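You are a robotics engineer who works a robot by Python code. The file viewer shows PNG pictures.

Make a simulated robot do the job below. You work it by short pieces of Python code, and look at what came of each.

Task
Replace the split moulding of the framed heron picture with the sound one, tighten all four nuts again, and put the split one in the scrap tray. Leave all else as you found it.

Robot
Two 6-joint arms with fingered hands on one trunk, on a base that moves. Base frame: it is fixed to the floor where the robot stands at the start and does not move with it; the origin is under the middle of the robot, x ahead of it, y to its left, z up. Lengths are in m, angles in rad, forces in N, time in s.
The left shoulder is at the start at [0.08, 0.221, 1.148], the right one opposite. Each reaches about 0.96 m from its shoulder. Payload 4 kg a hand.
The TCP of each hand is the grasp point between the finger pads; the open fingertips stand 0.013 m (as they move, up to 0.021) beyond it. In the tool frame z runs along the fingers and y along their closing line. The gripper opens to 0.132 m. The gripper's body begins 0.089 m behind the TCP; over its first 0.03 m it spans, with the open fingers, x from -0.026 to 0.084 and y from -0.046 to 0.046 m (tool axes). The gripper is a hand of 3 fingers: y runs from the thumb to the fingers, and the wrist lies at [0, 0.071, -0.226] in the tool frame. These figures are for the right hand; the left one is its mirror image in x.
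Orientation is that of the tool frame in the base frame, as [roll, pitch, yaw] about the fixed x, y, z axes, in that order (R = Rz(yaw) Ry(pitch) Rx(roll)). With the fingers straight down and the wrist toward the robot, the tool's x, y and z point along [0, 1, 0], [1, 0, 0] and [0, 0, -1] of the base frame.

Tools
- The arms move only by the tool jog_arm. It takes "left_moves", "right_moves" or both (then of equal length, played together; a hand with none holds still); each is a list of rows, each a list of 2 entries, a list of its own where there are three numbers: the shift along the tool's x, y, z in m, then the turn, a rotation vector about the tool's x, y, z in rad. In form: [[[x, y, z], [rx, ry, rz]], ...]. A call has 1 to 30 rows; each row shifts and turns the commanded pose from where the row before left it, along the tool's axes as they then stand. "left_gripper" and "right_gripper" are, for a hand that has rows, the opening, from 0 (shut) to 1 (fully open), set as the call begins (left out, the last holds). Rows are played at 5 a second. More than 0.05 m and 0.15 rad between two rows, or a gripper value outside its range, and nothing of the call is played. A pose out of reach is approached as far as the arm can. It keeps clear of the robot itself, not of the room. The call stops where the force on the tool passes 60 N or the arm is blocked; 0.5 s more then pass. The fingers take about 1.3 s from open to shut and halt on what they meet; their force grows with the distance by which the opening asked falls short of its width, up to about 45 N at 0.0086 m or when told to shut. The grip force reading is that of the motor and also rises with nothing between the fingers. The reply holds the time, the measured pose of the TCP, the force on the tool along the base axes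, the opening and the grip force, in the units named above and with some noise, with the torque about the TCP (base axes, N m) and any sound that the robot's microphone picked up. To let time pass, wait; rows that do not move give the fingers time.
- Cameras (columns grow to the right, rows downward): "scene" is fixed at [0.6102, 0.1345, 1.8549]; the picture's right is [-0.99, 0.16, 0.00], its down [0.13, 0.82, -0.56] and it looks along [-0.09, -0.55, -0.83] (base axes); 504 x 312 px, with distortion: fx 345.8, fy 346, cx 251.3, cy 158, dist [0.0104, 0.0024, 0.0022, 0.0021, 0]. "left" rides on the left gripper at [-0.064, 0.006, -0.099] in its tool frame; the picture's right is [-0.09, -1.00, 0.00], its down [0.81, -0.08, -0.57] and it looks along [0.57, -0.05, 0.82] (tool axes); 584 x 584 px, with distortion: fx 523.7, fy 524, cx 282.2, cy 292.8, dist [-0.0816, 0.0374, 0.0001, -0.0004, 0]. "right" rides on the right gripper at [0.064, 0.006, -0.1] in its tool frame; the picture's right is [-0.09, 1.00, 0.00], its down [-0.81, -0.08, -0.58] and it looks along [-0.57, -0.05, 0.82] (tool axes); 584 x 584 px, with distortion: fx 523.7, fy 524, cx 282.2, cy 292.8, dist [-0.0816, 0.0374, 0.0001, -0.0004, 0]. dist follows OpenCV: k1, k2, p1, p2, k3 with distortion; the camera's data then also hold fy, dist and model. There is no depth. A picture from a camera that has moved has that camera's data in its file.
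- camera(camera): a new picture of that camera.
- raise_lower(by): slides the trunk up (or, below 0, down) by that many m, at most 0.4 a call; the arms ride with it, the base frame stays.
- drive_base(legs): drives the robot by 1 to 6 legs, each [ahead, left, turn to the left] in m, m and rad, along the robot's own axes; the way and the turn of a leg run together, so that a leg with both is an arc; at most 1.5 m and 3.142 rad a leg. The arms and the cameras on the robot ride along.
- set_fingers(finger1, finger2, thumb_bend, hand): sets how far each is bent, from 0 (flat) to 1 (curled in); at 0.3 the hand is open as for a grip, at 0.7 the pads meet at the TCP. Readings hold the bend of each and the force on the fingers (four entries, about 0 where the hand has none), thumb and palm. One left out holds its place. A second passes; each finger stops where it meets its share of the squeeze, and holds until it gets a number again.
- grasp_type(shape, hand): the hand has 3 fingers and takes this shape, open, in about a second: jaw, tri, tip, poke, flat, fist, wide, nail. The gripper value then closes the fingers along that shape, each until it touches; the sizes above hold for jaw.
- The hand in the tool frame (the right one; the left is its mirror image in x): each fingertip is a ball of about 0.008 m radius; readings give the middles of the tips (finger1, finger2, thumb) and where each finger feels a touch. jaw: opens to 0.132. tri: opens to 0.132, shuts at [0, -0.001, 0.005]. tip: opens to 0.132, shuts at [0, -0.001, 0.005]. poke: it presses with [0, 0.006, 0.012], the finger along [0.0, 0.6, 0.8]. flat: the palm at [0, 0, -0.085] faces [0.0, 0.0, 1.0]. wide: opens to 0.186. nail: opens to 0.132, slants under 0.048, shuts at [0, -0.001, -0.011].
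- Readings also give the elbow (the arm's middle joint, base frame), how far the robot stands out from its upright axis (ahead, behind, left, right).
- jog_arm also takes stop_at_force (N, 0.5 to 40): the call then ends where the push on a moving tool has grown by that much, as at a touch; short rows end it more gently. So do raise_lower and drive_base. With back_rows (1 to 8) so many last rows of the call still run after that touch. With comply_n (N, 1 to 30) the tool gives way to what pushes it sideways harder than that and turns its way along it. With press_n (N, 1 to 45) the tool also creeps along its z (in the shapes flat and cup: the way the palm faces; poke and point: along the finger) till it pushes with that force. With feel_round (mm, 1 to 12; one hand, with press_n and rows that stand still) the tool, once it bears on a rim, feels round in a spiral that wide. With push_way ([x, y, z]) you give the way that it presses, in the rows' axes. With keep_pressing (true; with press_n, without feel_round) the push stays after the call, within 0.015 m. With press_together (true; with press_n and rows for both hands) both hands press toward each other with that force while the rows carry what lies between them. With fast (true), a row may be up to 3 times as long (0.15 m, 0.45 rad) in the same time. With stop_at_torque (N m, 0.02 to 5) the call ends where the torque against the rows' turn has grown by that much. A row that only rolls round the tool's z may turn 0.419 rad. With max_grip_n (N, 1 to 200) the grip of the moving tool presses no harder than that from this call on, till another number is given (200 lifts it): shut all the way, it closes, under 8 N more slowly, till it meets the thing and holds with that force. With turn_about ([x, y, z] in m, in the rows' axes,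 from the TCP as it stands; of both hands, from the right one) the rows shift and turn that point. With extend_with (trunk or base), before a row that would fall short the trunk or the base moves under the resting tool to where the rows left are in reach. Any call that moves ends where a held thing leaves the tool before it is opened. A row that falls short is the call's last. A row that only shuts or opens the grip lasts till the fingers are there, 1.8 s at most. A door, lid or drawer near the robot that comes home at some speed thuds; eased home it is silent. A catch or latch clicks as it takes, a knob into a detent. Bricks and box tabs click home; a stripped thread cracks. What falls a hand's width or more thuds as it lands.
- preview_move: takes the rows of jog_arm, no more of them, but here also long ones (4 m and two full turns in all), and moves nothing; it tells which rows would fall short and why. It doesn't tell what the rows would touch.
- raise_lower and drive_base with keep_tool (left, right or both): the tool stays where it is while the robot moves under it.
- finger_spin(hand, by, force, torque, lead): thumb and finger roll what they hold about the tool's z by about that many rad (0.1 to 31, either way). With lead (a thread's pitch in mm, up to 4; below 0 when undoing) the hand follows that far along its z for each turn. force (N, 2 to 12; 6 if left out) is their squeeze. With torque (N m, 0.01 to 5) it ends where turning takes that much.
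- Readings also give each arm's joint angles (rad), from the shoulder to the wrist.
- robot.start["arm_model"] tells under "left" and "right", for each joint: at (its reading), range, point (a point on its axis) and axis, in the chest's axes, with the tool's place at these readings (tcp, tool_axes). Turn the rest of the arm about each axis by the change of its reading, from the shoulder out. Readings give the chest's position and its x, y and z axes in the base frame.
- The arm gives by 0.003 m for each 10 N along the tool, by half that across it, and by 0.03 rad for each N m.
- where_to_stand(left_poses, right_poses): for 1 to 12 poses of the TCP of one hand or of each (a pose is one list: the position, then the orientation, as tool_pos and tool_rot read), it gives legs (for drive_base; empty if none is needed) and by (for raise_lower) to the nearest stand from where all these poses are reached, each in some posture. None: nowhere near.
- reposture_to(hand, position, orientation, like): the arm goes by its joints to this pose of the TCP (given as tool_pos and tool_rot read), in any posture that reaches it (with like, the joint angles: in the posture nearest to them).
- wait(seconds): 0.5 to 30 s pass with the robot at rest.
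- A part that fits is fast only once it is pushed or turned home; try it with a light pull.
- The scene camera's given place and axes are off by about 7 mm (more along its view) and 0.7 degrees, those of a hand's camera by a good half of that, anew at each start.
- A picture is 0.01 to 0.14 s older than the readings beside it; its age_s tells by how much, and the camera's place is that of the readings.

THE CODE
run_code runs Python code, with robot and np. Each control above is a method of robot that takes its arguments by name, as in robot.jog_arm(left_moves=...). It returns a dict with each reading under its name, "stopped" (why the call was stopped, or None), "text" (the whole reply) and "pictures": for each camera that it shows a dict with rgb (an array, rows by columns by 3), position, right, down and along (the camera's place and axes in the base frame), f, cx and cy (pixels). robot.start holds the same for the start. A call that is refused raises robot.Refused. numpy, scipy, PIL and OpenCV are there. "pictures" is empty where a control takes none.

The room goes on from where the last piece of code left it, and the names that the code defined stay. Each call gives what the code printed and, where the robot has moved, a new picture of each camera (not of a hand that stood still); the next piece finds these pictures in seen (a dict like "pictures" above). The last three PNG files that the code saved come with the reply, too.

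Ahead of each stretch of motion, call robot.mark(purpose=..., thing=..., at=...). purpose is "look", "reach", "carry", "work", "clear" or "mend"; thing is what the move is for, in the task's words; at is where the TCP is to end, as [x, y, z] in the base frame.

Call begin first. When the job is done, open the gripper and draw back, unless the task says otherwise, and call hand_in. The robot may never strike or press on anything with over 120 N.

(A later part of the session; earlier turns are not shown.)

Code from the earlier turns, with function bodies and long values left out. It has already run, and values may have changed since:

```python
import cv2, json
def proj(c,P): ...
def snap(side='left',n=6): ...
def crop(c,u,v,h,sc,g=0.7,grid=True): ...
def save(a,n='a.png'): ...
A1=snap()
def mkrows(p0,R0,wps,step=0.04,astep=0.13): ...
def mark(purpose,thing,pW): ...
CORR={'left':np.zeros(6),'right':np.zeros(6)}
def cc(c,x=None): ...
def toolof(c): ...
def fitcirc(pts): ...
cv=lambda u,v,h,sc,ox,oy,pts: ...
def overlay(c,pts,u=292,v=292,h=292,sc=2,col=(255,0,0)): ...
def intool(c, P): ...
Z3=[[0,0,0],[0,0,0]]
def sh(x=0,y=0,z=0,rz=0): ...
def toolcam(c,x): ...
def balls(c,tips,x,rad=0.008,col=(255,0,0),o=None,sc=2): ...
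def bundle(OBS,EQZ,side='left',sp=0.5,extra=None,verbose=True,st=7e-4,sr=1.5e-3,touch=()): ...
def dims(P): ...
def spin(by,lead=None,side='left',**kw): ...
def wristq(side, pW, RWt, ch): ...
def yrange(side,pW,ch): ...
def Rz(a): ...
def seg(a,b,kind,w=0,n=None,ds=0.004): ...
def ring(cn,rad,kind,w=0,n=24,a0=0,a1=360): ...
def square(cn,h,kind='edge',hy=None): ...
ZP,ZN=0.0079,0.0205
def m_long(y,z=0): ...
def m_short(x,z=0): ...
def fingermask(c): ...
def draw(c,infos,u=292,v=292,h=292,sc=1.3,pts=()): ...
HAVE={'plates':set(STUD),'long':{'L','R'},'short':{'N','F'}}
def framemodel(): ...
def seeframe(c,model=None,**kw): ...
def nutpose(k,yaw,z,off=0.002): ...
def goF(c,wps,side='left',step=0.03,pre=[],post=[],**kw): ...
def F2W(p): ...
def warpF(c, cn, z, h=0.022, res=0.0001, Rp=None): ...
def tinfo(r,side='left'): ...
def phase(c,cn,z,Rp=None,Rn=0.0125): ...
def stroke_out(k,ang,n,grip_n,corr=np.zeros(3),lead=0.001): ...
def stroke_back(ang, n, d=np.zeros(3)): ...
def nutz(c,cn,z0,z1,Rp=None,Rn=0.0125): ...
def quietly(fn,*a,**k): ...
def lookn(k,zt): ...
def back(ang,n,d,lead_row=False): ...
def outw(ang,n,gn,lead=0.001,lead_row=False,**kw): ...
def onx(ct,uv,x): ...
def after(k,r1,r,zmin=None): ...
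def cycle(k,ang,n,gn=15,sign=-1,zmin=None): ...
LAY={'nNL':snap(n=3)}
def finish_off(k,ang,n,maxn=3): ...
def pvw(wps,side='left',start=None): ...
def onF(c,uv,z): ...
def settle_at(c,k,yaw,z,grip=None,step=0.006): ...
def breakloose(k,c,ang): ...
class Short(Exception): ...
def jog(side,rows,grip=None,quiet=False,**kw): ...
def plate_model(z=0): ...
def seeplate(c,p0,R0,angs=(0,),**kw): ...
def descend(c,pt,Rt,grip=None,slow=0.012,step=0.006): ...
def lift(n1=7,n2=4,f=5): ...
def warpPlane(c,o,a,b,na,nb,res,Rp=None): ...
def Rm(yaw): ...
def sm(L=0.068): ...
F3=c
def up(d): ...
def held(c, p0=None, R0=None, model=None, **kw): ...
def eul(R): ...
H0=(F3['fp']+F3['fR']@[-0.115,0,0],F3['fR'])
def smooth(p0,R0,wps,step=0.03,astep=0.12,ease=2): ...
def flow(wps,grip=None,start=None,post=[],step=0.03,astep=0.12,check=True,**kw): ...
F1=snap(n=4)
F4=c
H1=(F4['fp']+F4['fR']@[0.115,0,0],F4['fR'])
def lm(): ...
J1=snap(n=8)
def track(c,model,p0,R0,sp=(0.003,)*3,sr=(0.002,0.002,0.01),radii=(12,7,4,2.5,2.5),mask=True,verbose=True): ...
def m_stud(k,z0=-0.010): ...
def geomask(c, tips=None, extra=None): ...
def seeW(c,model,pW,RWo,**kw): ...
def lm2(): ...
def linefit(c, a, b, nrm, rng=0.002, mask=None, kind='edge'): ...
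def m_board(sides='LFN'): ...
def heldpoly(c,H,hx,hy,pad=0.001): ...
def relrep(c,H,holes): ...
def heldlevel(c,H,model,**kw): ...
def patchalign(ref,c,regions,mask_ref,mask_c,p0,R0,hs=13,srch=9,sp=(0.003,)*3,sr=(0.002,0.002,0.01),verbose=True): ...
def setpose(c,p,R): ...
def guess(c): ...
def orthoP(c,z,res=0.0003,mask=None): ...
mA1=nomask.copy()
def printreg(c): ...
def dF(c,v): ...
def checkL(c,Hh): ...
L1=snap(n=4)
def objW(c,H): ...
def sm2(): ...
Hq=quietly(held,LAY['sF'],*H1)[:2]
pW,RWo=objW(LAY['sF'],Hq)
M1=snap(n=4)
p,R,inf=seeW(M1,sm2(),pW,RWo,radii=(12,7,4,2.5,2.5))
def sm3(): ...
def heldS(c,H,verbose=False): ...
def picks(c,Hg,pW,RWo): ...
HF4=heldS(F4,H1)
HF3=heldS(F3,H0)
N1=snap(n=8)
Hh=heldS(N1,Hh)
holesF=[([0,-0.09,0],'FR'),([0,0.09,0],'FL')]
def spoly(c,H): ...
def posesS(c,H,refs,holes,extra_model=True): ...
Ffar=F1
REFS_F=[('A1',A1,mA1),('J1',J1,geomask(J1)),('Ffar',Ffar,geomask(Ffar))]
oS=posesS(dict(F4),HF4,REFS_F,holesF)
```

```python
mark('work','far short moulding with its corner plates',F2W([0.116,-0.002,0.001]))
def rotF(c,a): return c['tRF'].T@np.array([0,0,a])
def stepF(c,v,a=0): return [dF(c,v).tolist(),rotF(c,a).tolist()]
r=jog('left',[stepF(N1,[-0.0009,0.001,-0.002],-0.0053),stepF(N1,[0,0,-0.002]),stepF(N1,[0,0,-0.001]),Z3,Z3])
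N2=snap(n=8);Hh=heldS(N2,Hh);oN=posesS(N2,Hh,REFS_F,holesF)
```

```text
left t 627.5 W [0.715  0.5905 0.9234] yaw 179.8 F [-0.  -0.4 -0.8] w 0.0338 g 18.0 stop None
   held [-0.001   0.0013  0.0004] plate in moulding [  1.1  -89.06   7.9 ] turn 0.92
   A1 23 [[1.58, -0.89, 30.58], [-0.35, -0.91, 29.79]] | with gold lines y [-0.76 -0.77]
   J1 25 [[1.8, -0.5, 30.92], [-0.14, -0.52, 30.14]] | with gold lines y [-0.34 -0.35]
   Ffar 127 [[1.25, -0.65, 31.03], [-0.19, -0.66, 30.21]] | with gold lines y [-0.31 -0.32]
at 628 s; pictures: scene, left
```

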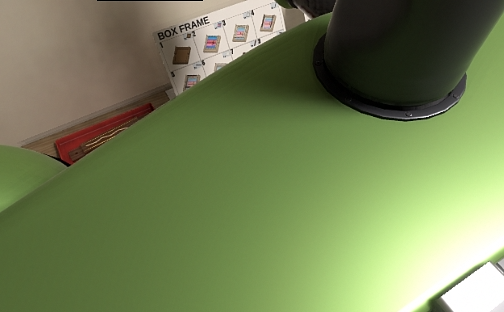

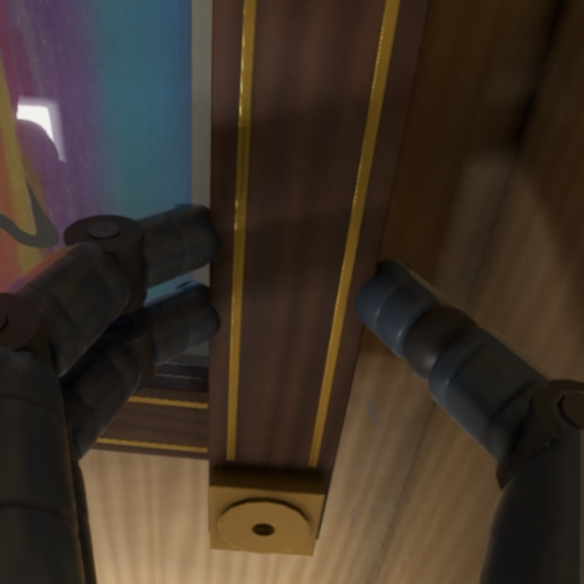

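```python
import inspect
N=snap(n=8);Hh=heldS(N,Hh);print(posesS(N,Hh,REFS_F,holesF))
```

```text
   held [-0.0012 -0.0009  0.0016] plate in moulding [ -0.55 -89.67   7.9 ] turn -0.38
   A1 23 [[3.52, -0.72, 29.44], [1.97, -0.73, 28.47]] | with gold lines y [-0.57 -0.58]
   J1 25 [[3.63, -0.21, 29.56], [2.05, -0.21, 28.6]] | with gold lines y [-0.39 -0.4 ]
   Ffar 124 [[3.15, -0.54, 29.89], [2.16, -0.54, 28.91]] | with gold lines y [-0.14 -0.15]
[[[ 0.0035 -0.0007  0.0294]
  [ 0.002  -0.0007  0.0285]]

 [[ 0.0036 -0.0002  0.0296]
  [ 0.002  -0.0002  0.0286]]

 [[ 0.0031 -0.0005  0.0299]
  [ 0.0022 -0.0005  0.0289]]]
at 628 s; pictures: none, as the robot has not moved
```

```python
r=jog('left',[stepF(N,[-0.0005,0.0005,-0.0008],-0.007),Z3,Z3]);tinfo(r)
N=snap(n=8);Hh=heldS(N,Hh);o=posesS(N,Hh,REFS_F,holesF)
print(N['tpF'])
save(N['rgb'],'a.png') if False else None
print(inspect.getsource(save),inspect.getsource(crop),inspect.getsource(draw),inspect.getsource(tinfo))
```

```text
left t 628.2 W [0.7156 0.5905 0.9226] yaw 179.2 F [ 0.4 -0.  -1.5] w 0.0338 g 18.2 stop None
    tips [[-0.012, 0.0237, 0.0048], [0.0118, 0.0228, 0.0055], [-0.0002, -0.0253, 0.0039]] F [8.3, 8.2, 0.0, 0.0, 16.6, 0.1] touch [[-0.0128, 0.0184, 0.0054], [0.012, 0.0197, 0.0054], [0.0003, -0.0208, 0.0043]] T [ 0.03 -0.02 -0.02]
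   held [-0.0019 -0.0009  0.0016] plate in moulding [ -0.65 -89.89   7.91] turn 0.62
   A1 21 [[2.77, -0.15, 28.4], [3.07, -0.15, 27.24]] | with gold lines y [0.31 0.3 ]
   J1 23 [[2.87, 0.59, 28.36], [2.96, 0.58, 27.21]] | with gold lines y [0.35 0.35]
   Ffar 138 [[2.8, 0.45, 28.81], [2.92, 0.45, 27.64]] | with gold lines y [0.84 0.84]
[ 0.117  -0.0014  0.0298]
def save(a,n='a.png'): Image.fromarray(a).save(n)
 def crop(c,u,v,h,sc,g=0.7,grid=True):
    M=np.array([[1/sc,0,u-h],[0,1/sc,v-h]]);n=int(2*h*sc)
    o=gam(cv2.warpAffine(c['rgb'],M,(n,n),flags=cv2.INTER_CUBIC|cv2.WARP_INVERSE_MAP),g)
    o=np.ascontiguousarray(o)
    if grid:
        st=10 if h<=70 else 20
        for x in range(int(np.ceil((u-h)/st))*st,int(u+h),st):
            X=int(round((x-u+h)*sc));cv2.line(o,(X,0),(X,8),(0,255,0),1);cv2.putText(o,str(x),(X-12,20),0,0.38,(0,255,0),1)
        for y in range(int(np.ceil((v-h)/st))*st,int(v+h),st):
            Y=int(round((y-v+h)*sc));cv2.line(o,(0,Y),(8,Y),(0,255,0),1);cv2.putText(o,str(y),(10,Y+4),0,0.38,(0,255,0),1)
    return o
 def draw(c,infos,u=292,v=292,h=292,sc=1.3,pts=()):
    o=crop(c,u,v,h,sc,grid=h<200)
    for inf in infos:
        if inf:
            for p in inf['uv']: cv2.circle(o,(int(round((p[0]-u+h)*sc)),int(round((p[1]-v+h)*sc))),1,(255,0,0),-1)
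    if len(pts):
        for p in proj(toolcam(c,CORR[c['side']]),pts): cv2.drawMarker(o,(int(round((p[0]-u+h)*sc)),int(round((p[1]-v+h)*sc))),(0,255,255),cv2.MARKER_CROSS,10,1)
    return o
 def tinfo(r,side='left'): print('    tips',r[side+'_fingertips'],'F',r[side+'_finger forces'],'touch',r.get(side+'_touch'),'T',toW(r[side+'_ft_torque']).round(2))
at 628 s; pictures: scene
```

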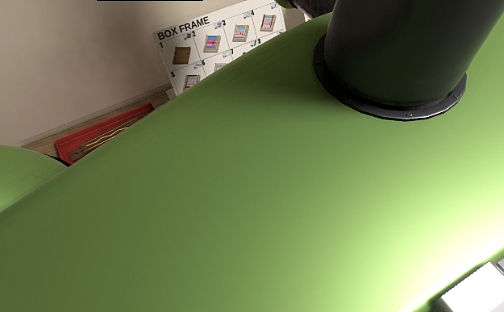

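```python
N=snap(n=8);Hh=heldS(N,Hh);o=posesS(N,Hh,REFS_F,holesF)
print(eul(Hh[1]), N['r']['left_ft_force'])
save(crop(N,292,292,292,1.6,grid=False),'a.png')
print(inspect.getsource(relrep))
```

```text
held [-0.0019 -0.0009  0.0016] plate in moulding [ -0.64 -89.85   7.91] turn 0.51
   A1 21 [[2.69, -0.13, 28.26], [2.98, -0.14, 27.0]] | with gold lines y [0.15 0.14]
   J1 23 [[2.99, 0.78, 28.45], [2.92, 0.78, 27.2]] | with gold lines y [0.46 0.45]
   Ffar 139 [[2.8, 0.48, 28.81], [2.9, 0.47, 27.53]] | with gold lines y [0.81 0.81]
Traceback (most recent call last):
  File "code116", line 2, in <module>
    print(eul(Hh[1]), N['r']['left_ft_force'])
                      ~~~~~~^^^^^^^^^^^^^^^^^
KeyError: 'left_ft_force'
at 628 s; pictures: none, as the robot has not moved
```

```python
print(eul(Hh[1]))
save(crop(N,292,292,292,1.6,grid=False),'a.png')
save(crop(N2,292,292,292,1.6,grid=False),'b.png')
```

```text
[-125.93  127.19    2.47]
at 628 s; pictures: a.png, b.png
```

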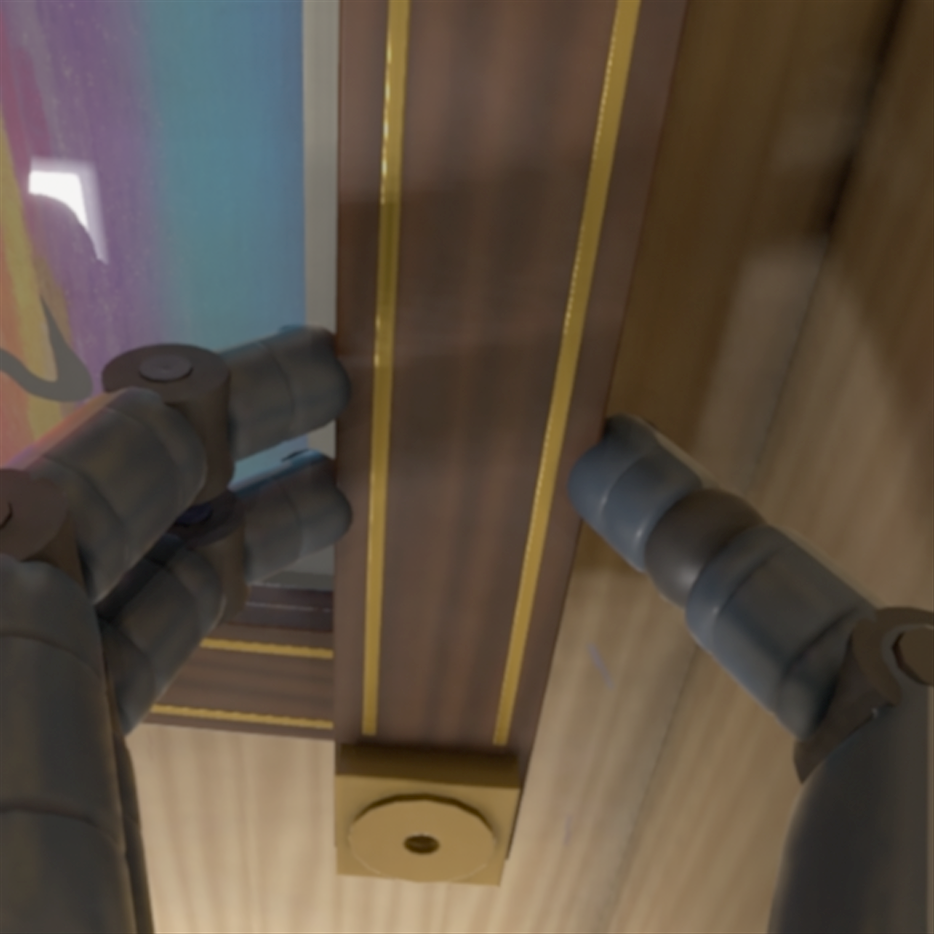

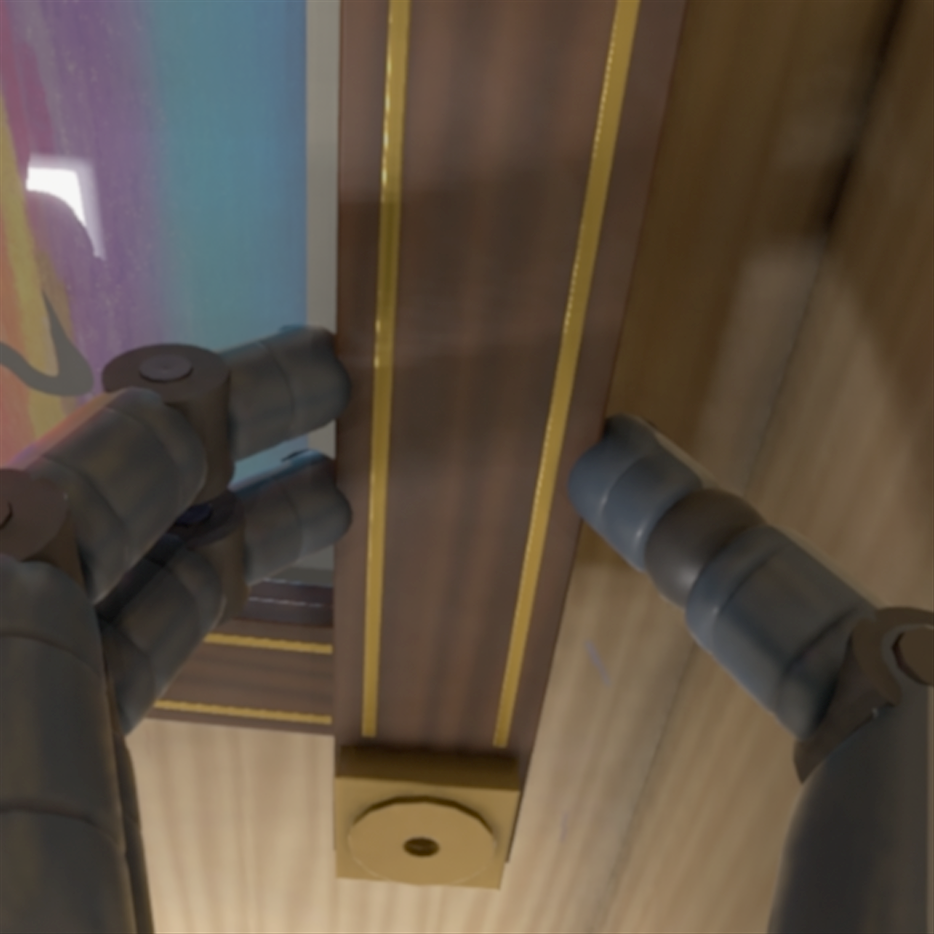

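```python
for nm,c in (('N2',N2),('N',N)):
    p,R,inf=track(c,sm3(),Hh[0],Hh[1],sp=(0.002,0.003,0.002),sr=(0.03,0.02,0.02),radii=(4,2.5,2.5,2.5),verbose=False)
    print(nm,(p*1000).round(2),(R@[0,1,0]).round(4),(R@[1,0,0]).round(4))
print([r[0] for r in REFS_F])
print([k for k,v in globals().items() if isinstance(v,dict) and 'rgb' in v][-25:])
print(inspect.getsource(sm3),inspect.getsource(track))
```

```text
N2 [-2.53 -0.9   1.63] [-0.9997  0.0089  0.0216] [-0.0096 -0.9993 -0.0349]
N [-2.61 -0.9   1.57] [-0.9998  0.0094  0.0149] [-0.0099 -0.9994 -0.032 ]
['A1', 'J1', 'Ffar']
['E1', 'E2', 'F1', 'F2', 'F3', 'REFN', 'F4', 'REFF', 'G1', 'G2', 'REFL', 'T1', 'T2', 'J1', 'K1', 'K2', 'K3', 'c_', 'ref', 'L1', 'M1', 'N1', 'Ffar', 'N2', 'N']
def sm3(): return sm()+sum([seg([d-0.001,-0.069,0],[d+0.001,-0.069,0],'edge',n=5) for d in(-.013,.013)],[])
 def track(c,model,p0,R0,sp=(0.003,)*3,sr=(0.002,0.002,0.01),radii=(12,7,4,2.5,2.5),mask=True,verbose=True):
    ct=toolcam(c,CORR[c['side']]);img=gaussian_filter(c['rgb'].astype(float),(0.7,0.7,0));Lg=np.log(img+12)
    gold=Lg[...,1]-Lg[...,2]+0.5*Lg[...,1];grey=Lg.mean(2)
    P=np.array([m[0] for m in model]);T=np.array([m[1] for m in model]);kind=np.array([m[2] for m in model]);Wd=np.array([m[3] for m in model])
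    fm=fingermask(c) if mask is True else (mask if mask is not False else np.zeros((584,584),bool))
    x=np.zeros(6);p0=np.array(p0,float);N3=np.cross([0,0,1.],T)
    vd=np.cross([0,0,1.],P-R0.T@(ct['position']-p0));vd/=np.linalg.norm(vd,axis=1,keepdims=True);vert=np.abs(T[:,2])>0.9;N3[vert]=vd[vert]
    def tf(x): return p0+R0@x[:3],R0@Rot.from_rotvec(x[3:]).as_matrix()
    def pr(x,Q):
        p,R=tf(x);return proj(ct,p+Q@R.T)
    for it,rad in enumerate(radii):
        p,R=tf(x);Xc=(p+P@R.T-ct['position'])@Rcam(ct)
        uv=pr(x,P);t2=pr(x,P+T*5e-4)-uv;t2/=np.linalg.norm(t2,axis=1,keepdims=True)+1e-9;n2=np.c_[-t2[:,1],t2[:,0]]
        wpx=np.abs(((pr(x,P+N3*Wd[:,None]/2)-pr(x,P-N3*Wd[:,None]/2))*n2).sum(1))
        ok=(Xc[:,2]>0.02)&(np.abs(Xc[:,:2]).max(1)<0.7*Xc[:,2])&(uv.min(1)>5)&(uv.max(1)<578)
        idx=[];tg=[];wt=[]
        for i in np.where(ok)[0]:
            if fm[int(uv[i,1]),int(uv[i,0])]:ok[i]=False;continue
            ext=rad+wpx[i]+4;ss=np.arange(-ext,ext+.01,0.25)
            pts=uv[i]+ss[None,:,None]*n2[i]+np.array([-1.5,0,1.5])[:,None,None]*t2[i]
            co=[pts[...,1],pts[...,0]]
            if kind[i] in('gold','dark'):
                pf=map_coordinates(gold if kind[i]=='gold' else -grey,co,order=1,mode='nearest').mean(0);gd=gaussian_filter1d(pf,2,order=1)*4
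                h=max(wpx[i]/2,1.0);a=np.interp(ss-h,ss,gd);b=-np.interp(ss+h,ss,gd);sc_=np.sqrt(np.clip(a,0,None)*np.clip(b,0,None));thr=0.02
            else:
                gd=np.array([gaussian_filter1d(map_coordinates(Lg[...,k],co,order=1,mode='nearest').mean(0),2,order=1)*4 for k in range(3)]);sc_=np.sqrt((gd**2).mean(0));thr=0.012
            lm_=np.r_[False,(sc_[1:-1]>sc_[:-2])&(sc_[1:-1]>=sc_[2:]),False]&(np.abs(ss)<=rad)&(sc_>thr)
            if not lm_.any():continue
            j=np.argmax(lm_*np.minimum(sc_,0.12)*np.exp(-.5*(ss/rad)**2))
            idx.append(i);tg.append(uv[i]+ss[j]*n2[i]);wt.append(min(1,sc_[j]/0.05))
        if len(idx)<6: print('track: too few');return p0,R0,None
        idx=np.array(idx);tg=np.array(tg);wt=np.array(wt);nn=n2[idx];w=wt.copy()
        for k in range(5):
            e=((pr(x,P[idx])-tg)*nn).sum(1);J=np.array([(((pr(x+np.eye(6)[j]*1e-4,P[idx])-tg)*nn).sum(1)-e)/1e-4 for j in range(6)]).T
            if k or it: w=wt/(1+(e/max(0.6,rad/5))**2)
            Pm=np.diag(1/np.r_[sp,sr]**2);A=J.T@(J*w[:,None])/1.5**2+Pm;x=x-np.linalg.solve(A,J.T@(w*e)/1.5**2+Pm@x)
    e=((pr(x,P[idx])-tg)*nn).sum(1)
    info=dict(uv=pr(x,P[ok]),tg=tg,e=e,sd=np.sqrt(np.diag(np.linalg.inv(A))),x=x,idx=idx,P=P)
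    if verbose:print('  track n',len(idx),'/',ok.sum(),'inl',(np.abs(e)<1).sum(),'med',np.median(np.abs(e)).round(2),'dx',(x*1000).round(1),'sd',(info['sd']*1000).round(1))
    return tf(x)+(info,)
at 628 s; pictures: none, as the robot has not moved
```

```python
def heldP(c,H):
    p,R,inf=track(c,sm3(),H[0],H[1],sp=(0.002,0.003,0.002),sr=(0.03,0.02,0.02),radii=(7,4,2.5,2.5),verbose=False);return p,R
for nm in ('F4','Ffar','REFF'):
    c=globals()[nm];print(nm,c.get('tpF'),c['tp'])
for nm in ('Ffar',):
    c=dict(globals()[nm]);H=heldP(c,Hh);print(nm,(H[0]*1000).round(2),(H[1]@[0,1,0]).round(4));posesS(c,H,REFS_F,holesF)
for nm in ('N2','N'):
    c=dict(globals()[nm]);H=heldP(c,Hh);print(nm,(H[0]*1000).round(2),(H[1]@[0,1,0]).round(4));posesS(c,H,REFS_F,holesF)
save(crop(Ffar,292,292,292,1.6,grid=False),'a.png')
```

```text
Traceback (most recent call last):
  File "code119", line 4, in <module>
    c=globals()[nm];print(nm,c.get('tpF'),c['tp'])
                                          ~^^^^^^
KeyError: 'tp'
at 628 s; pictures: none, as the robot has not moved
```

```python
for nm in ('F4','Ffar','REFF'):
    c=globals()[nm];print(nm,c.get('tpF'),toolof(c)[0])
for nm in ('Ffar',):
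    c=dict(globals()[nm]);H=heldP(c,Hh);print(nm,(H[0]*1000).round(2),(H[1]@[0,1,0]).round(4));posesS(c,H,REFS_F,holesF)
for nm in ('N2','N'):
    c=dict(globals()[nm]);H=heldP(c,Hh);print(nm,(H[0]*1000).round(2),(H[1]@[0,1,0]).round(4));posesS(c,H,REFS_F,holesF)
save(crop(Ffar,292,292,292,1.6,grid=False),'a.png')
```

```text
F4 [ 0.116  -0.0025  0.0003] [0.7146 0.5907 0.8909]
Ffar [0.1123 0.002  0.0317] [0.7105 0.5945 0.9234]
REFF None [0.7146 0.5907 0.9246]
Ffar [-2.05  0.68  3.01] [-0.9999  0.0115 -0.0046]
   A1 28 [[-1.98, 3.96, 27.56], [-4.72, 3.93, 29.39]] | with gold lines y [3.75 3.72]
   J1 32 [[-1.87, 4.18, 27.64], [-4.72, 4.15, 29.47]] | with gold lines y [3.88 3.85]
   Ffar 229 [[-2.19, 4.06, 27.87], [-4.75, 4.03, 29.7]] | with gold lines y [4.09 4.06]
N2 [-2.52 -0.9   1.62] [-0.9997  0.009   0.0215]
   A1 23 [[3.46, 0.64, 30.77], [2.0, 0.59, 27.07]] | with gold lines y [0.79 0.74]
   J1 25 [[3.68, 1.03, 31.12], [2.21, 0.98, 27.42]] | with gold lines y [1.19 1.15]
   Ffar 127 [[3.14, 0.87, 31.22], [2.17, 0.83, 27.49]] | with gold lines y [1.21 1.17]
N [-2.6  -0.9   1.58] [-0.9998  0.0095  0.0148]
   A1 21 [[2.68, 0.59, 28.97], [3.0, 0.57, 26.37]] | with gold lines y [0.87 0.85]
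   J1 23 [[2.98, 1.5, 29.16], [2.94, 1.49, 26.57]] | with gold lines y [1.19 1.17]
   Ffar 139 [[2.78, 1.2, 29.51], [2.92, 1.18, 26.9]] | with gold lines y [1.54 1.52]
at 628 s; pictures: a.png
```

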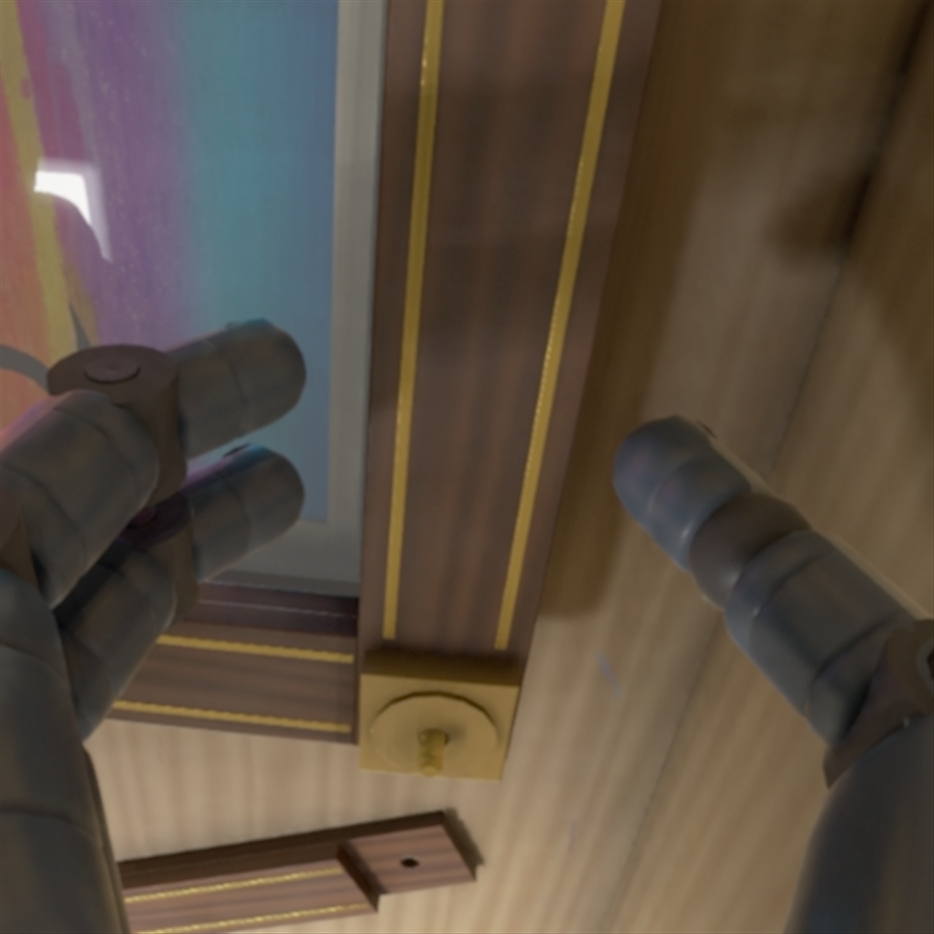

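```python
c=dict(F4);H=heldP(c,Hh);H=heldP(c,H);print((H[0]*1000).round(2),(H[1]@[0,1,0]).round(4),(H[1]@[1,0,0]).round(4));posesS(c,H,REFS_F,holesF)
print(Hh[1]@[0,1,0])
c=dict(F4);H=heldS(c,Hh);print((H[0]*1000).round(2),(H[1]@[0,1,0]).round(4));posesS(c,H,REFS_F,holesF)
save(crop(F4,292,292,292,1.6,grid=False),'a.png')
```

```text
[-1.04  0.92  0.11] [-1.      0.0054 -0.0054] [-0.0054 -1.     -0.0066]
   A1 8 [[0.35, -1.07, -0.69], [0.03, -1.07, -0.91]] | with gold lines y [-2.78 -2.78]
   J1 9 [[-0.18, -0.18, -0.74], [-0.69, -0.18, -0.95]] | with gold lines y [-2.75 -2.75]
   Ffar 94 [[0.28, -0.62, 0.91], [0.05, -0.62, 0.69]] | with gold lines y [-0.52 -0.53]
[-0.9999  0.0099  0.0074]
   held [-0.0019  0.0009  0.0002] plate in moulding [ -0.13 -89.5    7.89] turn -0.15
[-1.95  0.93  0.24] [-1.      0.0048  0.0064]
   A1 8 [[0.33, -0.16, 0.23], [0.03, -0.17, -2.09]] | with gold lines y [-1.86 -1.88]
   J1 9 [[-0.21, 0.74, 0.19], [-0.68, 0.72, -2.14]] | with gold lines y [-1.83 -1.85]
   Ffar 94 [[0.26, 0.29, 1.83], [0.05, 0.28, -0.5]] | with gold lines y [0.39 0.37]
at 628 s; pictures: a.png
```

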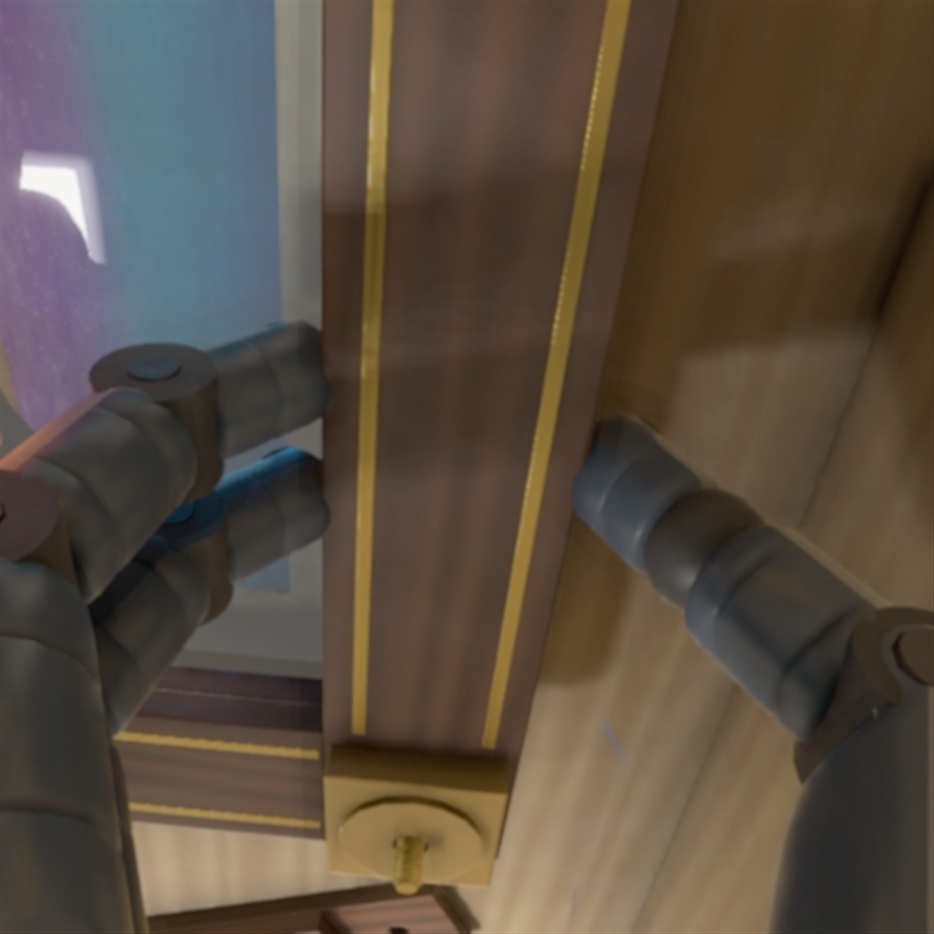

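```python
import linecache
print((oS*1000).round(2));print((oN*1000).round(2))
print('HF4',(HF4[0]*1000).round(2),(HF4[1]@[0,1,0]).round(4),(HF4[1]@[1,0,0]).round(4))
print('H1',(H1[0]*1000).round(2),(H1[1]@[0,1,0]).round(4),(H1[1]@[1,0,0]).round(4))
print('HF3',(HF3[0]*1000).round(2),(HF3[1]@[0,1,0]).round(4),(HF3[1]@[1,0,0]).round(4))
outs=[]
for H in (HF4,heldP(F4,Hh)):
    p,R,inf=track(F4,sm3(),H[0],H[1],sp=(0.002,0.003,0.002),sr=(0.03,0.02,0.02),radii=(2.5,2.5,2.5))
    print((p*1000).round(2),(R@[0,1,0]).round(4),(R@[1,0,0]).round(4))
    outs.append(draw(F4,[inf],sc=1.3))
save(np.hstack(outs))
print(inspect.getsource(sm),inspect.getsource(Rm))
```

```text
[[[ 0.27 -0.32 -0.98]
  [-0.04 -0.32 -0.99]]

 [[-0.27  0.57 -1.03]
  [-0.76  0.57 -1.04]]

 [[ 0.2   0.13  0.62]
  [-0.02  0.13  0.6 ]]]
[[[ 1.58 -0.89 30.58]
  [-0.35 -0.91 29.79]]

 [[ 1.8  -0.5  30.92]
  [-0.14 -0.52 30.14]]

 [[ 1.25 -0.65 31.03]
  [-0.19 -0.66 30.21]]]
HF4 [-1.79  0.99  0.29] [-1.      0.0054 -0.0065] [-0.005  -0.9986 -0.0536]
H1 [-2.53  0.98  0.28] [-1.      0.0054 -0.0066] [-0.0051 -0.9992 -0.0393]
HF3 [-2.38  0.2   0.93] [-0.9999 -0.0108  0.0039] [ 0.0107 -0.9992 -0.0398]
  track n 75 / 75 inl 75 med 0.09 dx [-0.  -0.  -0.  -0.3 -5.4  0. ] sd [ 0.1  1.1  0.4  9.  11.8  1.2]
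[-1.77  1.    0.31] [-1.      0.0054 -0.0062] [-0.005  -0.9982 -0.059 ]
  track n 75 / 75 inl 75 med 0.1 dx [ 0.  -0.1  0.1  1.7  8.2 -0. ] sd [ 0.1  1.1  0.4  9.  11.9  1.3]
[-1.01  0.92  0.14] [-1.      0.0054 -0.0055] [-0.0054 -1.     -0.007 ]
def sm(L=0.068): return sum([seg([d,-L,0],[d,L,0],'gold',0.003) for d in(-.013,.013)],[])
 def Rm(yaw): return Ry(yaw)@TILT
at 628 s; pictures: a.png
```

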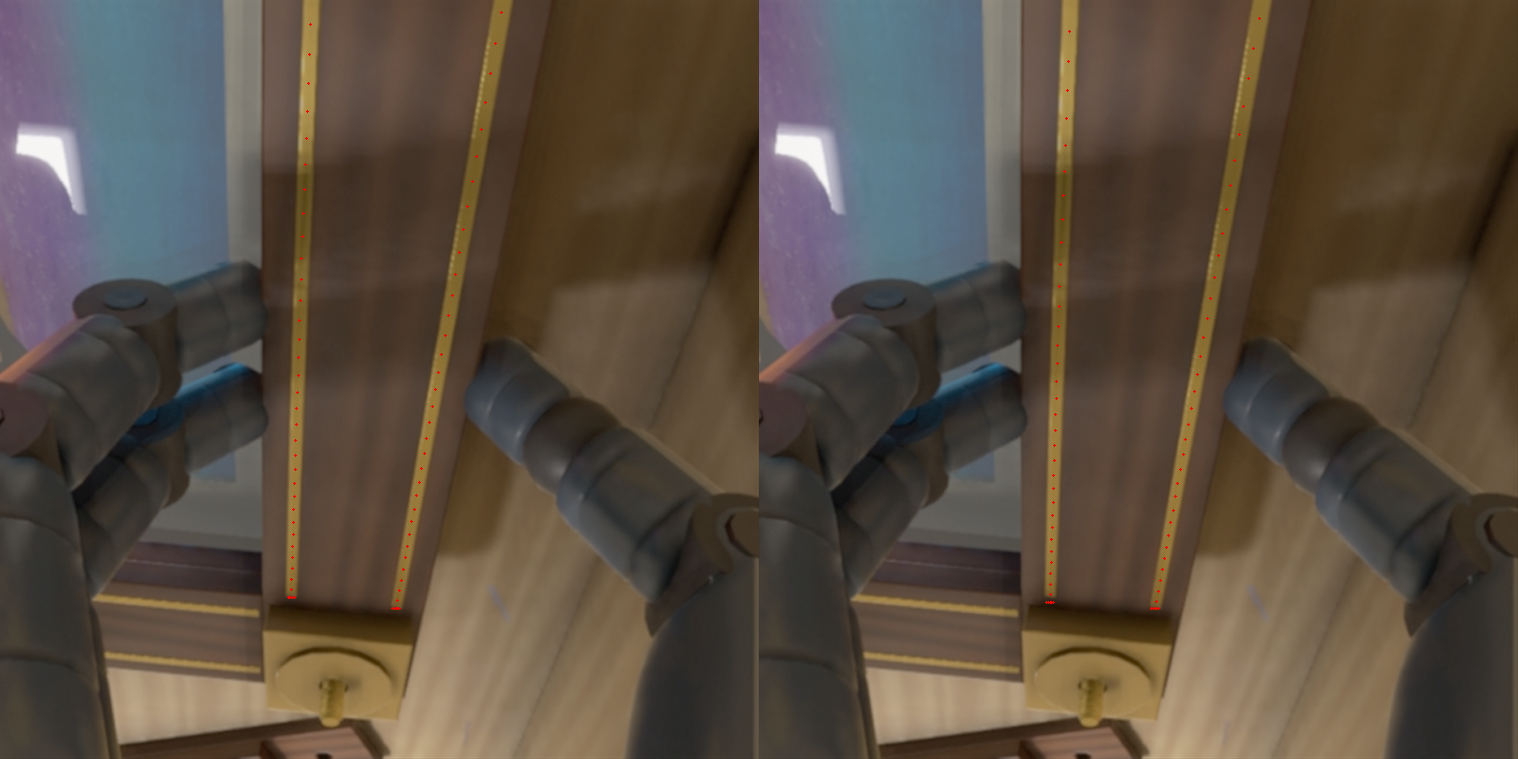

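```python
print('N1',N1['tpF'],'N2',N2['tpF'],'N',N['tpF'])
for nm in ('N1','N2','N'):
    c=globals()[nm];H=HF4
    for i in range(3):
        p,R,inf=track(c,sm3(),H[0],H[1],sp=(0.002,0.003,0.002),sr=(0.003,0.02,0.02),radii=(7,4,2.5,2.5));H=(p,R)
        print(nm,(p*1000).round(2),(R@[0,1,0]).round(4),(R@[1,0,0]).round(4))
p,R,inf=track(N,sm3(),H[0],H[1],sp=(0.002,0.003,0.002),sr=(0.03,0.02,0.02),radii=(7,4,2.5,2.5))
p1,R1,inf1=track(N1,sm3(),H[0],H[1],sp=(0.002,0.003,0.002),sr=(0.03,0.02,0.02),radii=(7,4,2.5,2.5))
save(np.hstack([draw(N1,[inf1],sc=1.3),draw(N,[inf],sc=1.3)]))
```

```text
N1 [ 0.1171 -0.0026  0.0365] N2 [ 0.1168 -0.0017  0.031 ] N [ 0.117  -0.0014  0.0298]
  track n 75 / 75 inl 66 med 0.32 dx [ 1.8 -1.5 -1.2 -1.2  9.7  6.7] sd [ 0.1  0.7  0.5  2.9 12.1  1.8]
N1 [-0.36 -0.86  1.44] [-0.9999  0.012  -0.005 ] [-0.0118 -0.999  -0.0439]
  track n 75 / 75 inl 73 med 0.34 dx [ 0.  -0.3 -0.3 -1.1  4.6 -1. ] sd [ 0.1  0.7  0.4  2.9 11.8  1.8]
N1 [-0.04 -0.91  1.74] [-0.9999  0.0109 -0.0039] [-0.0108 -0.9992 -0.0393]
  track n 75 / 75 inl 71 med 0.34 dx [ 0.   0.1 -0.  -1.1  0.8 -0.4] sd [ 0.1  0.7  0.4  2.9 11.7  1.8]
N1 [-0.12 -0.91  1.77] [-0.9999  0.0105 -0.0029] [-0.0104 -0.9992 -0.0385]
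  track n 75 / 75 inl 66 med 0.33 dx [ 1.8 -1.4 -1.2 -1.2  9.8  6.7] sd [ 0.1  0.7  0.5  2.9 12.1  1.8]
N2 [-0.37 -0.85  1.41] [-0.9999  0.0121 -0.005 ] [-0.0118 -0.999  -0.0438]
  track n 75 / 75 inl 71 med 0.39 dx [ 0.  -0.2 -0.3 -1.1  4.8 -1.3] sd [ 0.1  0.7  0.4  2.9 11.8  1.8]
N2 [-0.18 -0.91  1.68] [-0.9999  0.0107 -0.004 ] [-0.0106 -0.9992 -0.039 ]
  track n 75 / 75 inl 71 med 0.37 dx [-0.   0.  -0.  -1.1  0.6 -0.3] sd [ 0.1  0.7  0.4  2.9 11.8  1.8]
N2 [-0.21 -0.91  1.72] [-0.9999  0.0104 -0.0029] [-0.0103 -0.9992 -0.0385]
  track n 75 / 75 inl 75 med 0.28 dx [ 1.8 -1.  -1.4 -1.2 13.2  5.7] sd [ 0.1  0.7  0.4  2.9 12.3  1.6]
N [-0.84 -0.89  1.58] [-0.9999  0.0111 -0.0051] [-0.0108 -0.9991 -0.0404]
  track n 75 / 75 inl 75 med 0.26 dx [ 0.  -0.  -0.1 -1.   5.1 -0.3] sd [ 0.1  0.7  0.4  2.9 11.8  1.6]
N [-0.81 -0.91  1.66] [-0.9999  0.0107 -0.004 ] [-0.0106 -0.9993 -0.0354]
  track n 75 / 75 inl 75 med 0.27 dx [ 0.   0.1 -0.  -1.   1.3 -0.1] sd [ 0.1  0.7  0.4  2.9 11.7  1.5]
N [-0.89 -0.91  1.66] [-0.9999  0.0106 -0.003 ] [-0.0105 -0.9994 -0.0341]
  track n 74 / 74 inl 74 med 0.09 dx [  0.    1.5   0.1 -15.2   0.5  -0.6] sd [ 0.1  1.1  0.4  9.6 11.6  1.4]
  track n 74 / 74 inl 74 med 0.1 dx [  0.    1.5   0.  -23.1  -1.2  -0.8] sd [ 0.1  1.1  0.4  9.7 11.7  1.4]
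at 628 s; pictures: a.png
```

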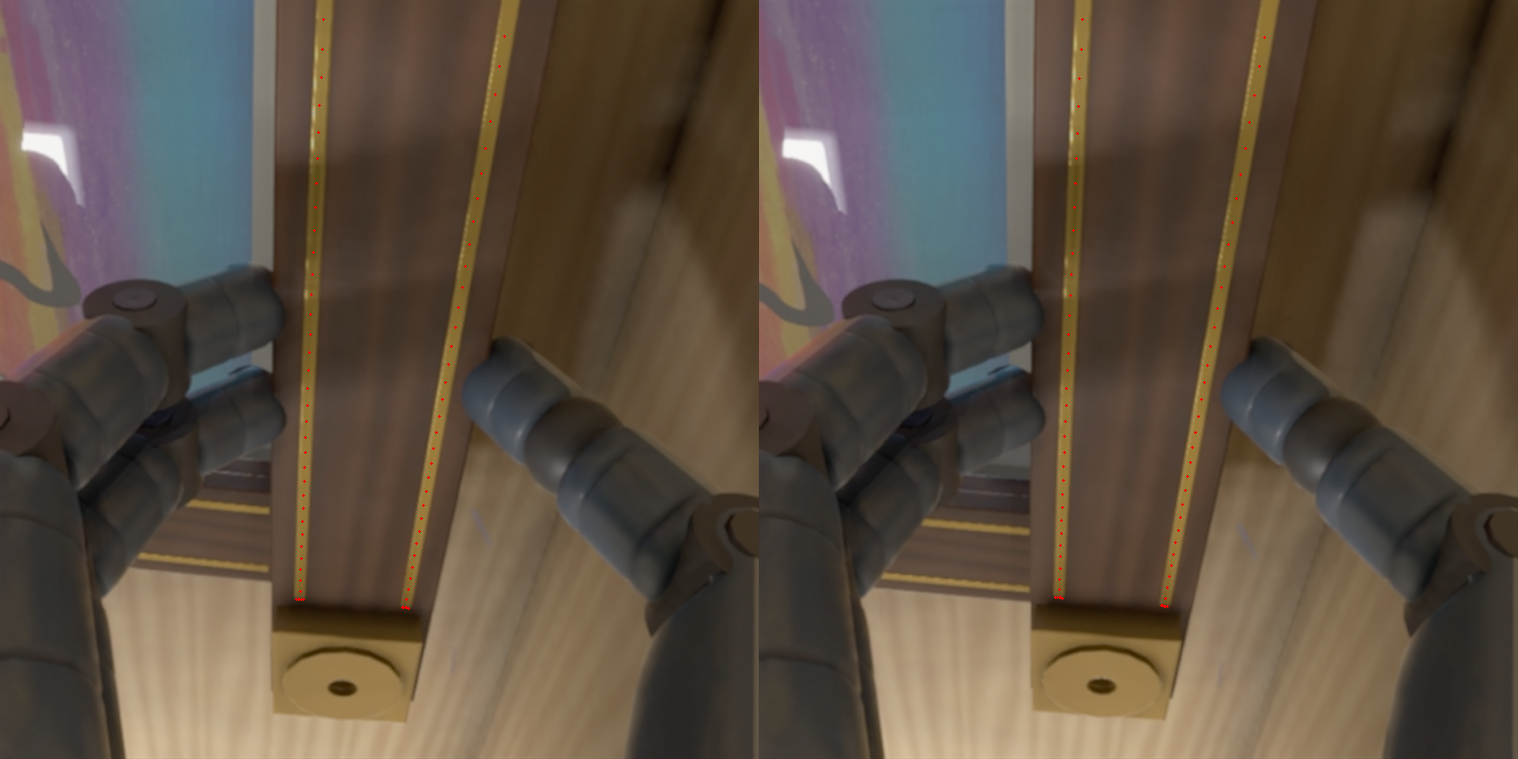

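```python
def heldP(c,H,roll=-0.040,n=3):
    p,R=H
    y=R@[0,1,0];x0=np.array([0,-1,roll]);x=x0-y*(x0@y);x/=np.linalg.norm(x);R=np.c_[x,y,np.cross(x,y)]
    for i in range(n): p,R,inf=track(c,sm3(),p,R,sp=(0.002,0.003,0.002),sr=(0.05,0.001,0.02),radii=(9,5,2.5,2.5),verbose=False)
    sc,pp,Rp,inf2=seeplate(c,p+R@[0,-0.09,ZP],R,sp=(0.001,0.001,0.0001),sr=(0.001,0.001,0.05),radii=(4,3,2.5),mask=False)
    print('   held',(p*1000).round(2),'pitch %.4f roll %.3f'%((R@[0,1,0])[2],(R@[1,0,0])[2]),'fit',np.median(np.abs(inf['e'])).round(2),len(inf['e']),'| plate',(R.T@(pp-p)*1000).round(2),'turn',eul(R.T@Rp)[2]);return p,R
c=dict(F4);H=heldP(c,HF4);oS=posesS(c,H,REFS_F,holesF)
Hh=heldP(N,Hh);o=posesS(N,Hh,REFS_F,holesF)
d=(o[2]-oS[2]);print(d*1000)
mark('work','far short moulding with its corner plates',F2W([0.114,-0.003,0.001]))
r=jog('left',[stepF(N,[0,0,0.0018]),stepF(N,[-d[:,0].mean(),-d[:,1].mean(),0]),Z3,Z3]);tinfo(r)
N=snap(n=8);Hh=heldP(N,Hh);o=posesS(N,Hh,REFS_F,holesF);print((o[2]-oS[2])*1000)
```

```text
held [-1.99  0.98  0.27] pitch -0.0054 roll -0.040 fit 0.13 75 | plate [  0.12 -89.86   7.9 ] turn -1.0
   A1 8 [[0.28, -0.13, -0.86], [-0.01, -0.13, -1.07]] | with gold lines y [-1.83 -1.83]
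   J1 9 [[-0.26, 0.77, -0.9], [-0.73, 0.77, -1.11]] | with gold lines y [-1.8 -1.8]
   Ffar 94 [[0.21, 0.32, 0.74], [0.01, 0.32, 0.52]] | with gold lines y [0.42 0.42]
   held [-2.82 -0.89  1.56] pitch 0.0170 roll -0.040 fit 0.1 74 | plate [ -0.64 -89.45   7.89] turn 0.66
   A1 21 [[2.66, 0.82, 29.18], [2.98, 0.79, 26.19]] | with gold lines y [1.1  1.07]
   J1 23 [[2.96, 1.73, 29.37], [2.93, 1.71, 26.38]] | with gold lines y [1.42 1.39]
   Ffar 139 [[2.77, 1.43, 29.72], [2.91, 1.4, 26.72]] | with gold lines y [1.76 1.74]
[[ 2.558   1.1046 28.9838]
 [ 2.9012  1.0798 26.1978]]
left t 629.3 W [0.7124 0.5905 0.9239] yaw 179.2 F [ 0.4 -0.5 -0.9] w 0.0334 g 18.3 stop None
    tips [[-0.012, 0.0237, 0.0048], [0.0118, 0.0228, 0.0055], [-0.0002, -0.0253, 0.0039]] F [8.5, 8.1, 0.0, 0.1, 16.9, 0.0] touch [[-0.0115, 0.0191, 0.0056], [0.0106, 0.0181, 0.0051], [0.0002, -0.0213, 0.0034]] T [ 0.03 -0.03  0.  ]
   held [-2.81 -0.89  1.59] pitch 0.0237 roll -0.040 fit 0.09 74 | plate [ -0.64 -89.5    7.9 ] turn 0.81
   A1 25 [[-0.66, 0.44, 31.76], [-0.55, 0.39, 27.48]] | with gold lines y [0.48 0.43]
   J1 28 [[-0.17, 1.06, 32.53], [-0.29, 1.01, 28.25]] | with gold lines y [1.46 1.41]
   Ffar 146 [[-0.93, 0.68, 32.39], [-0.31, 0.63, 28.1]] | with gold lines y [1.13 1.08]
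[[-1.1428  0.355  31.6525]
 [-0.3155  0.3029 27.5749]]
at 629 s; pictures: scene
```

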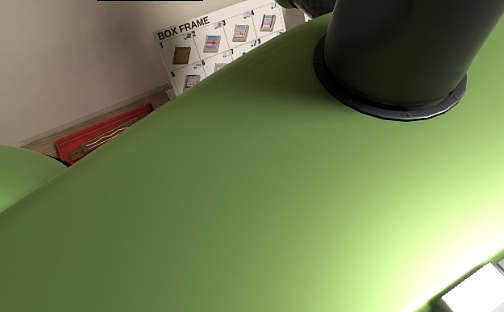

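```python
rx=(N['tRF'].T@np.array([0.016,0,0.002])).tolist()
r=jog('left',[[dF(N,[0.0004,-0.0003,0]).tolist(),rx],Z3],quiet=True)
N=snap(n=8);Hh=heldP(N,Hh);o=posesS(N,Hh,REFS_F,holesF);d=o-oS;print((d.mean(0)*1000).round(2))
dm=0.5*d[2]+0.25*(d[0]+d[1])
if np.abs(dm[:,:2]).max()<0.0008:
    r=jog('left',[stepF(N,[0,0,-0.001])]*7,stop_at_force=2.5);tinfo(r)
    N=snap(n=8);Hh=heldP(N,Hh);o=posesS(N,Hh,REFS_F,holesF);print(((o-oS).mean(0)*1000).round(2))
    save(crop(N,270,480,100,4))
```

```text
held [-2.7  -1.26  1.42] pitch 0.0150 roll -0.040 fit 0.15 74 | plate [ -0.65 -89.54   7.9 ] turn 0.94
   A1 25 [[-0.27, -0.22, 29.04], [-0.45, -0.23, 29.89]] | with gold lines y [-0.44 -0.44]
   J1 29 [[0.32, 0.34, 29.72], [-0.26, 0.34, 30.57]] | with gold lines y [0.4  0.39]
   Ffar 147 [[-0.29, 0.11, 29.7], [-0.33, 0.1, 30.52]] | with gold lines y [0.25 0.25]
[[-0.16 -0.25 29.83]
 [-0.1  -0.25 30.88]]
left t 632.1 W [0.712  0.589  0.9182] yaw 179.6 F [ 0.3  0.2 -1. ] w 0.0341 g 17.8 stop None
    tips [[-0.012, 0.0237, 0.0048], [0.0118, 0.0228, 0.0055], [-0.0005, -0.0254, 0.004]] F [9.2, 8.0, 0.1, 0.0, 17.4, 0.0] touch [[-0.0119, 0.0186, 0.0039], [0.0114, 0.0193, 0.0047], [0.0004, -0.0211, 0.0041]] T [ 0.01 -0.04  0.  ]
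   held [-2.74 -1.29  1.37] pitch 0.0161 roll -0.040 fit 0.11 74 | plate [ -0.67 -89.52   7.9 ] turn 0.88
   A1 21 [[0.37, -0.52, 22.57], [0.01, -0.53, 23.1]] | with gold lines y [-0.23 -0.23]
   J1 23 [[0.61, -0.07, 22.78], [0.07, -0.07, 23.32]] | with gold lines y [0.07 0.06]
   Ffar 149 [[0.19, -0.24, 23.0], [0.12, -0.25, 23.52]] | with gold lines y [0.2 0.2]
[[ 0.31 -0.6  23.12]
 [ 0.31 -0.6  23.87]]
at 632 s; pictures: scene, left, a.png
```

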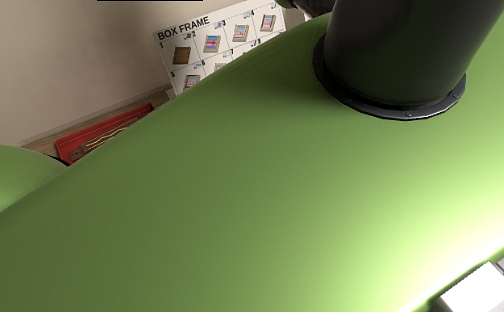

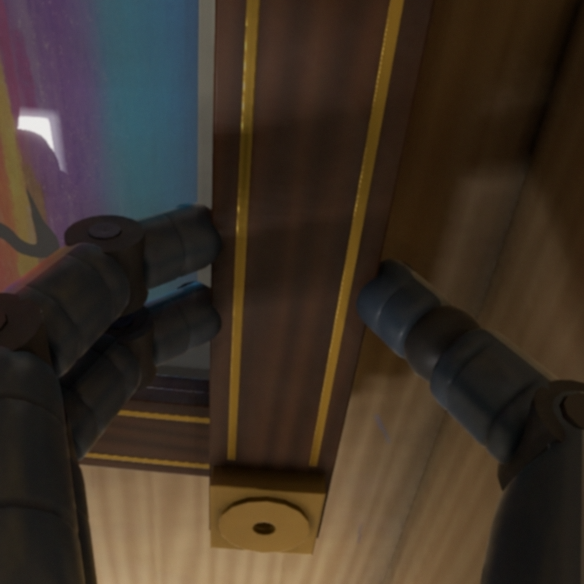

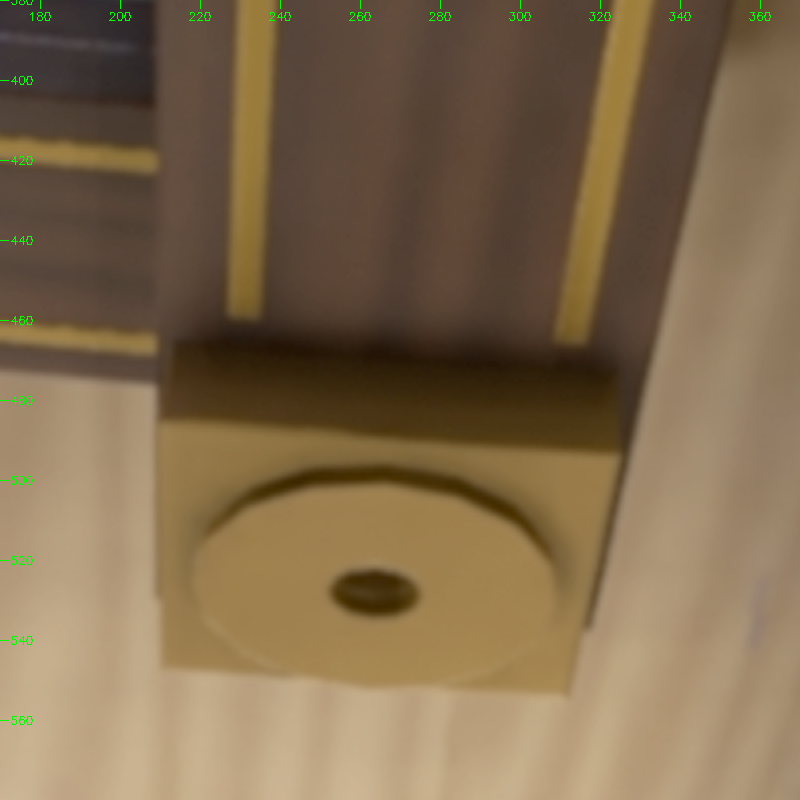

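```python
r=jog('left',[stepF(N,[0.0,0.0003,-0.001])]+[stepF(N,[0,0,-0.001])]*2+[stepF(N,[0,0,-0.0007])]*7,stop_at_force=2.5);tinfo(r)
N=snap(n=8);Hh=heldP(N,Hh);o=posesS(N,Hh,REFS_F,holesF);print(((o-oS).mean(0)*1000).round(2))
save(crop(N,270,480,100,4))
```

```text
left t 634.7 W [0.7109 0.5905 0.9086] yaw 179.7 F [-0.4 -0.7  0. ] w 0.0341 g 18.0 stop None
    tips [[-0.012, 0.0237, 0.0048], [0.0118, 0.0228, 0.0055], [-0.0005, -0.0254, 0.004]] F [9.2, 8.0, 0.0, 0.0, 17.3, 0.0] touch [[-0.0116, 0.0189, 0.004], [0.0114, 0.0192, 0.0049], [-0.0001, -0.0212, 0.0039]] T [ 0.03 -0.05  0.01]
   held [-2.68 -1.29  1.39] pitch 0.0161 roll -0.040 fit 0.1 74 | plate [ -0.68 -89.48   7.89] turn 0.88
   A1 18 [[-0.08, 0.13, 13.6], [-0.69, 0.13, 14.35]] | with gold lines y [-0.2 -0.2]
   J1 19 [[-0.24, 0.65, 13.86], [-0.61, 0.64, 14.6]] | with gold lines y [0.07 0.07]
   Ffar 122 [[-0.3, 0.66, 14.51], [-0.49, 0.66, 15.23]] | with gold lines y [0.83 0.83]
[[-0.29  0.16 14.33]
 [-0.36  0.15 15.28]]
at 635 s; pictures: scene, left, a.png
```

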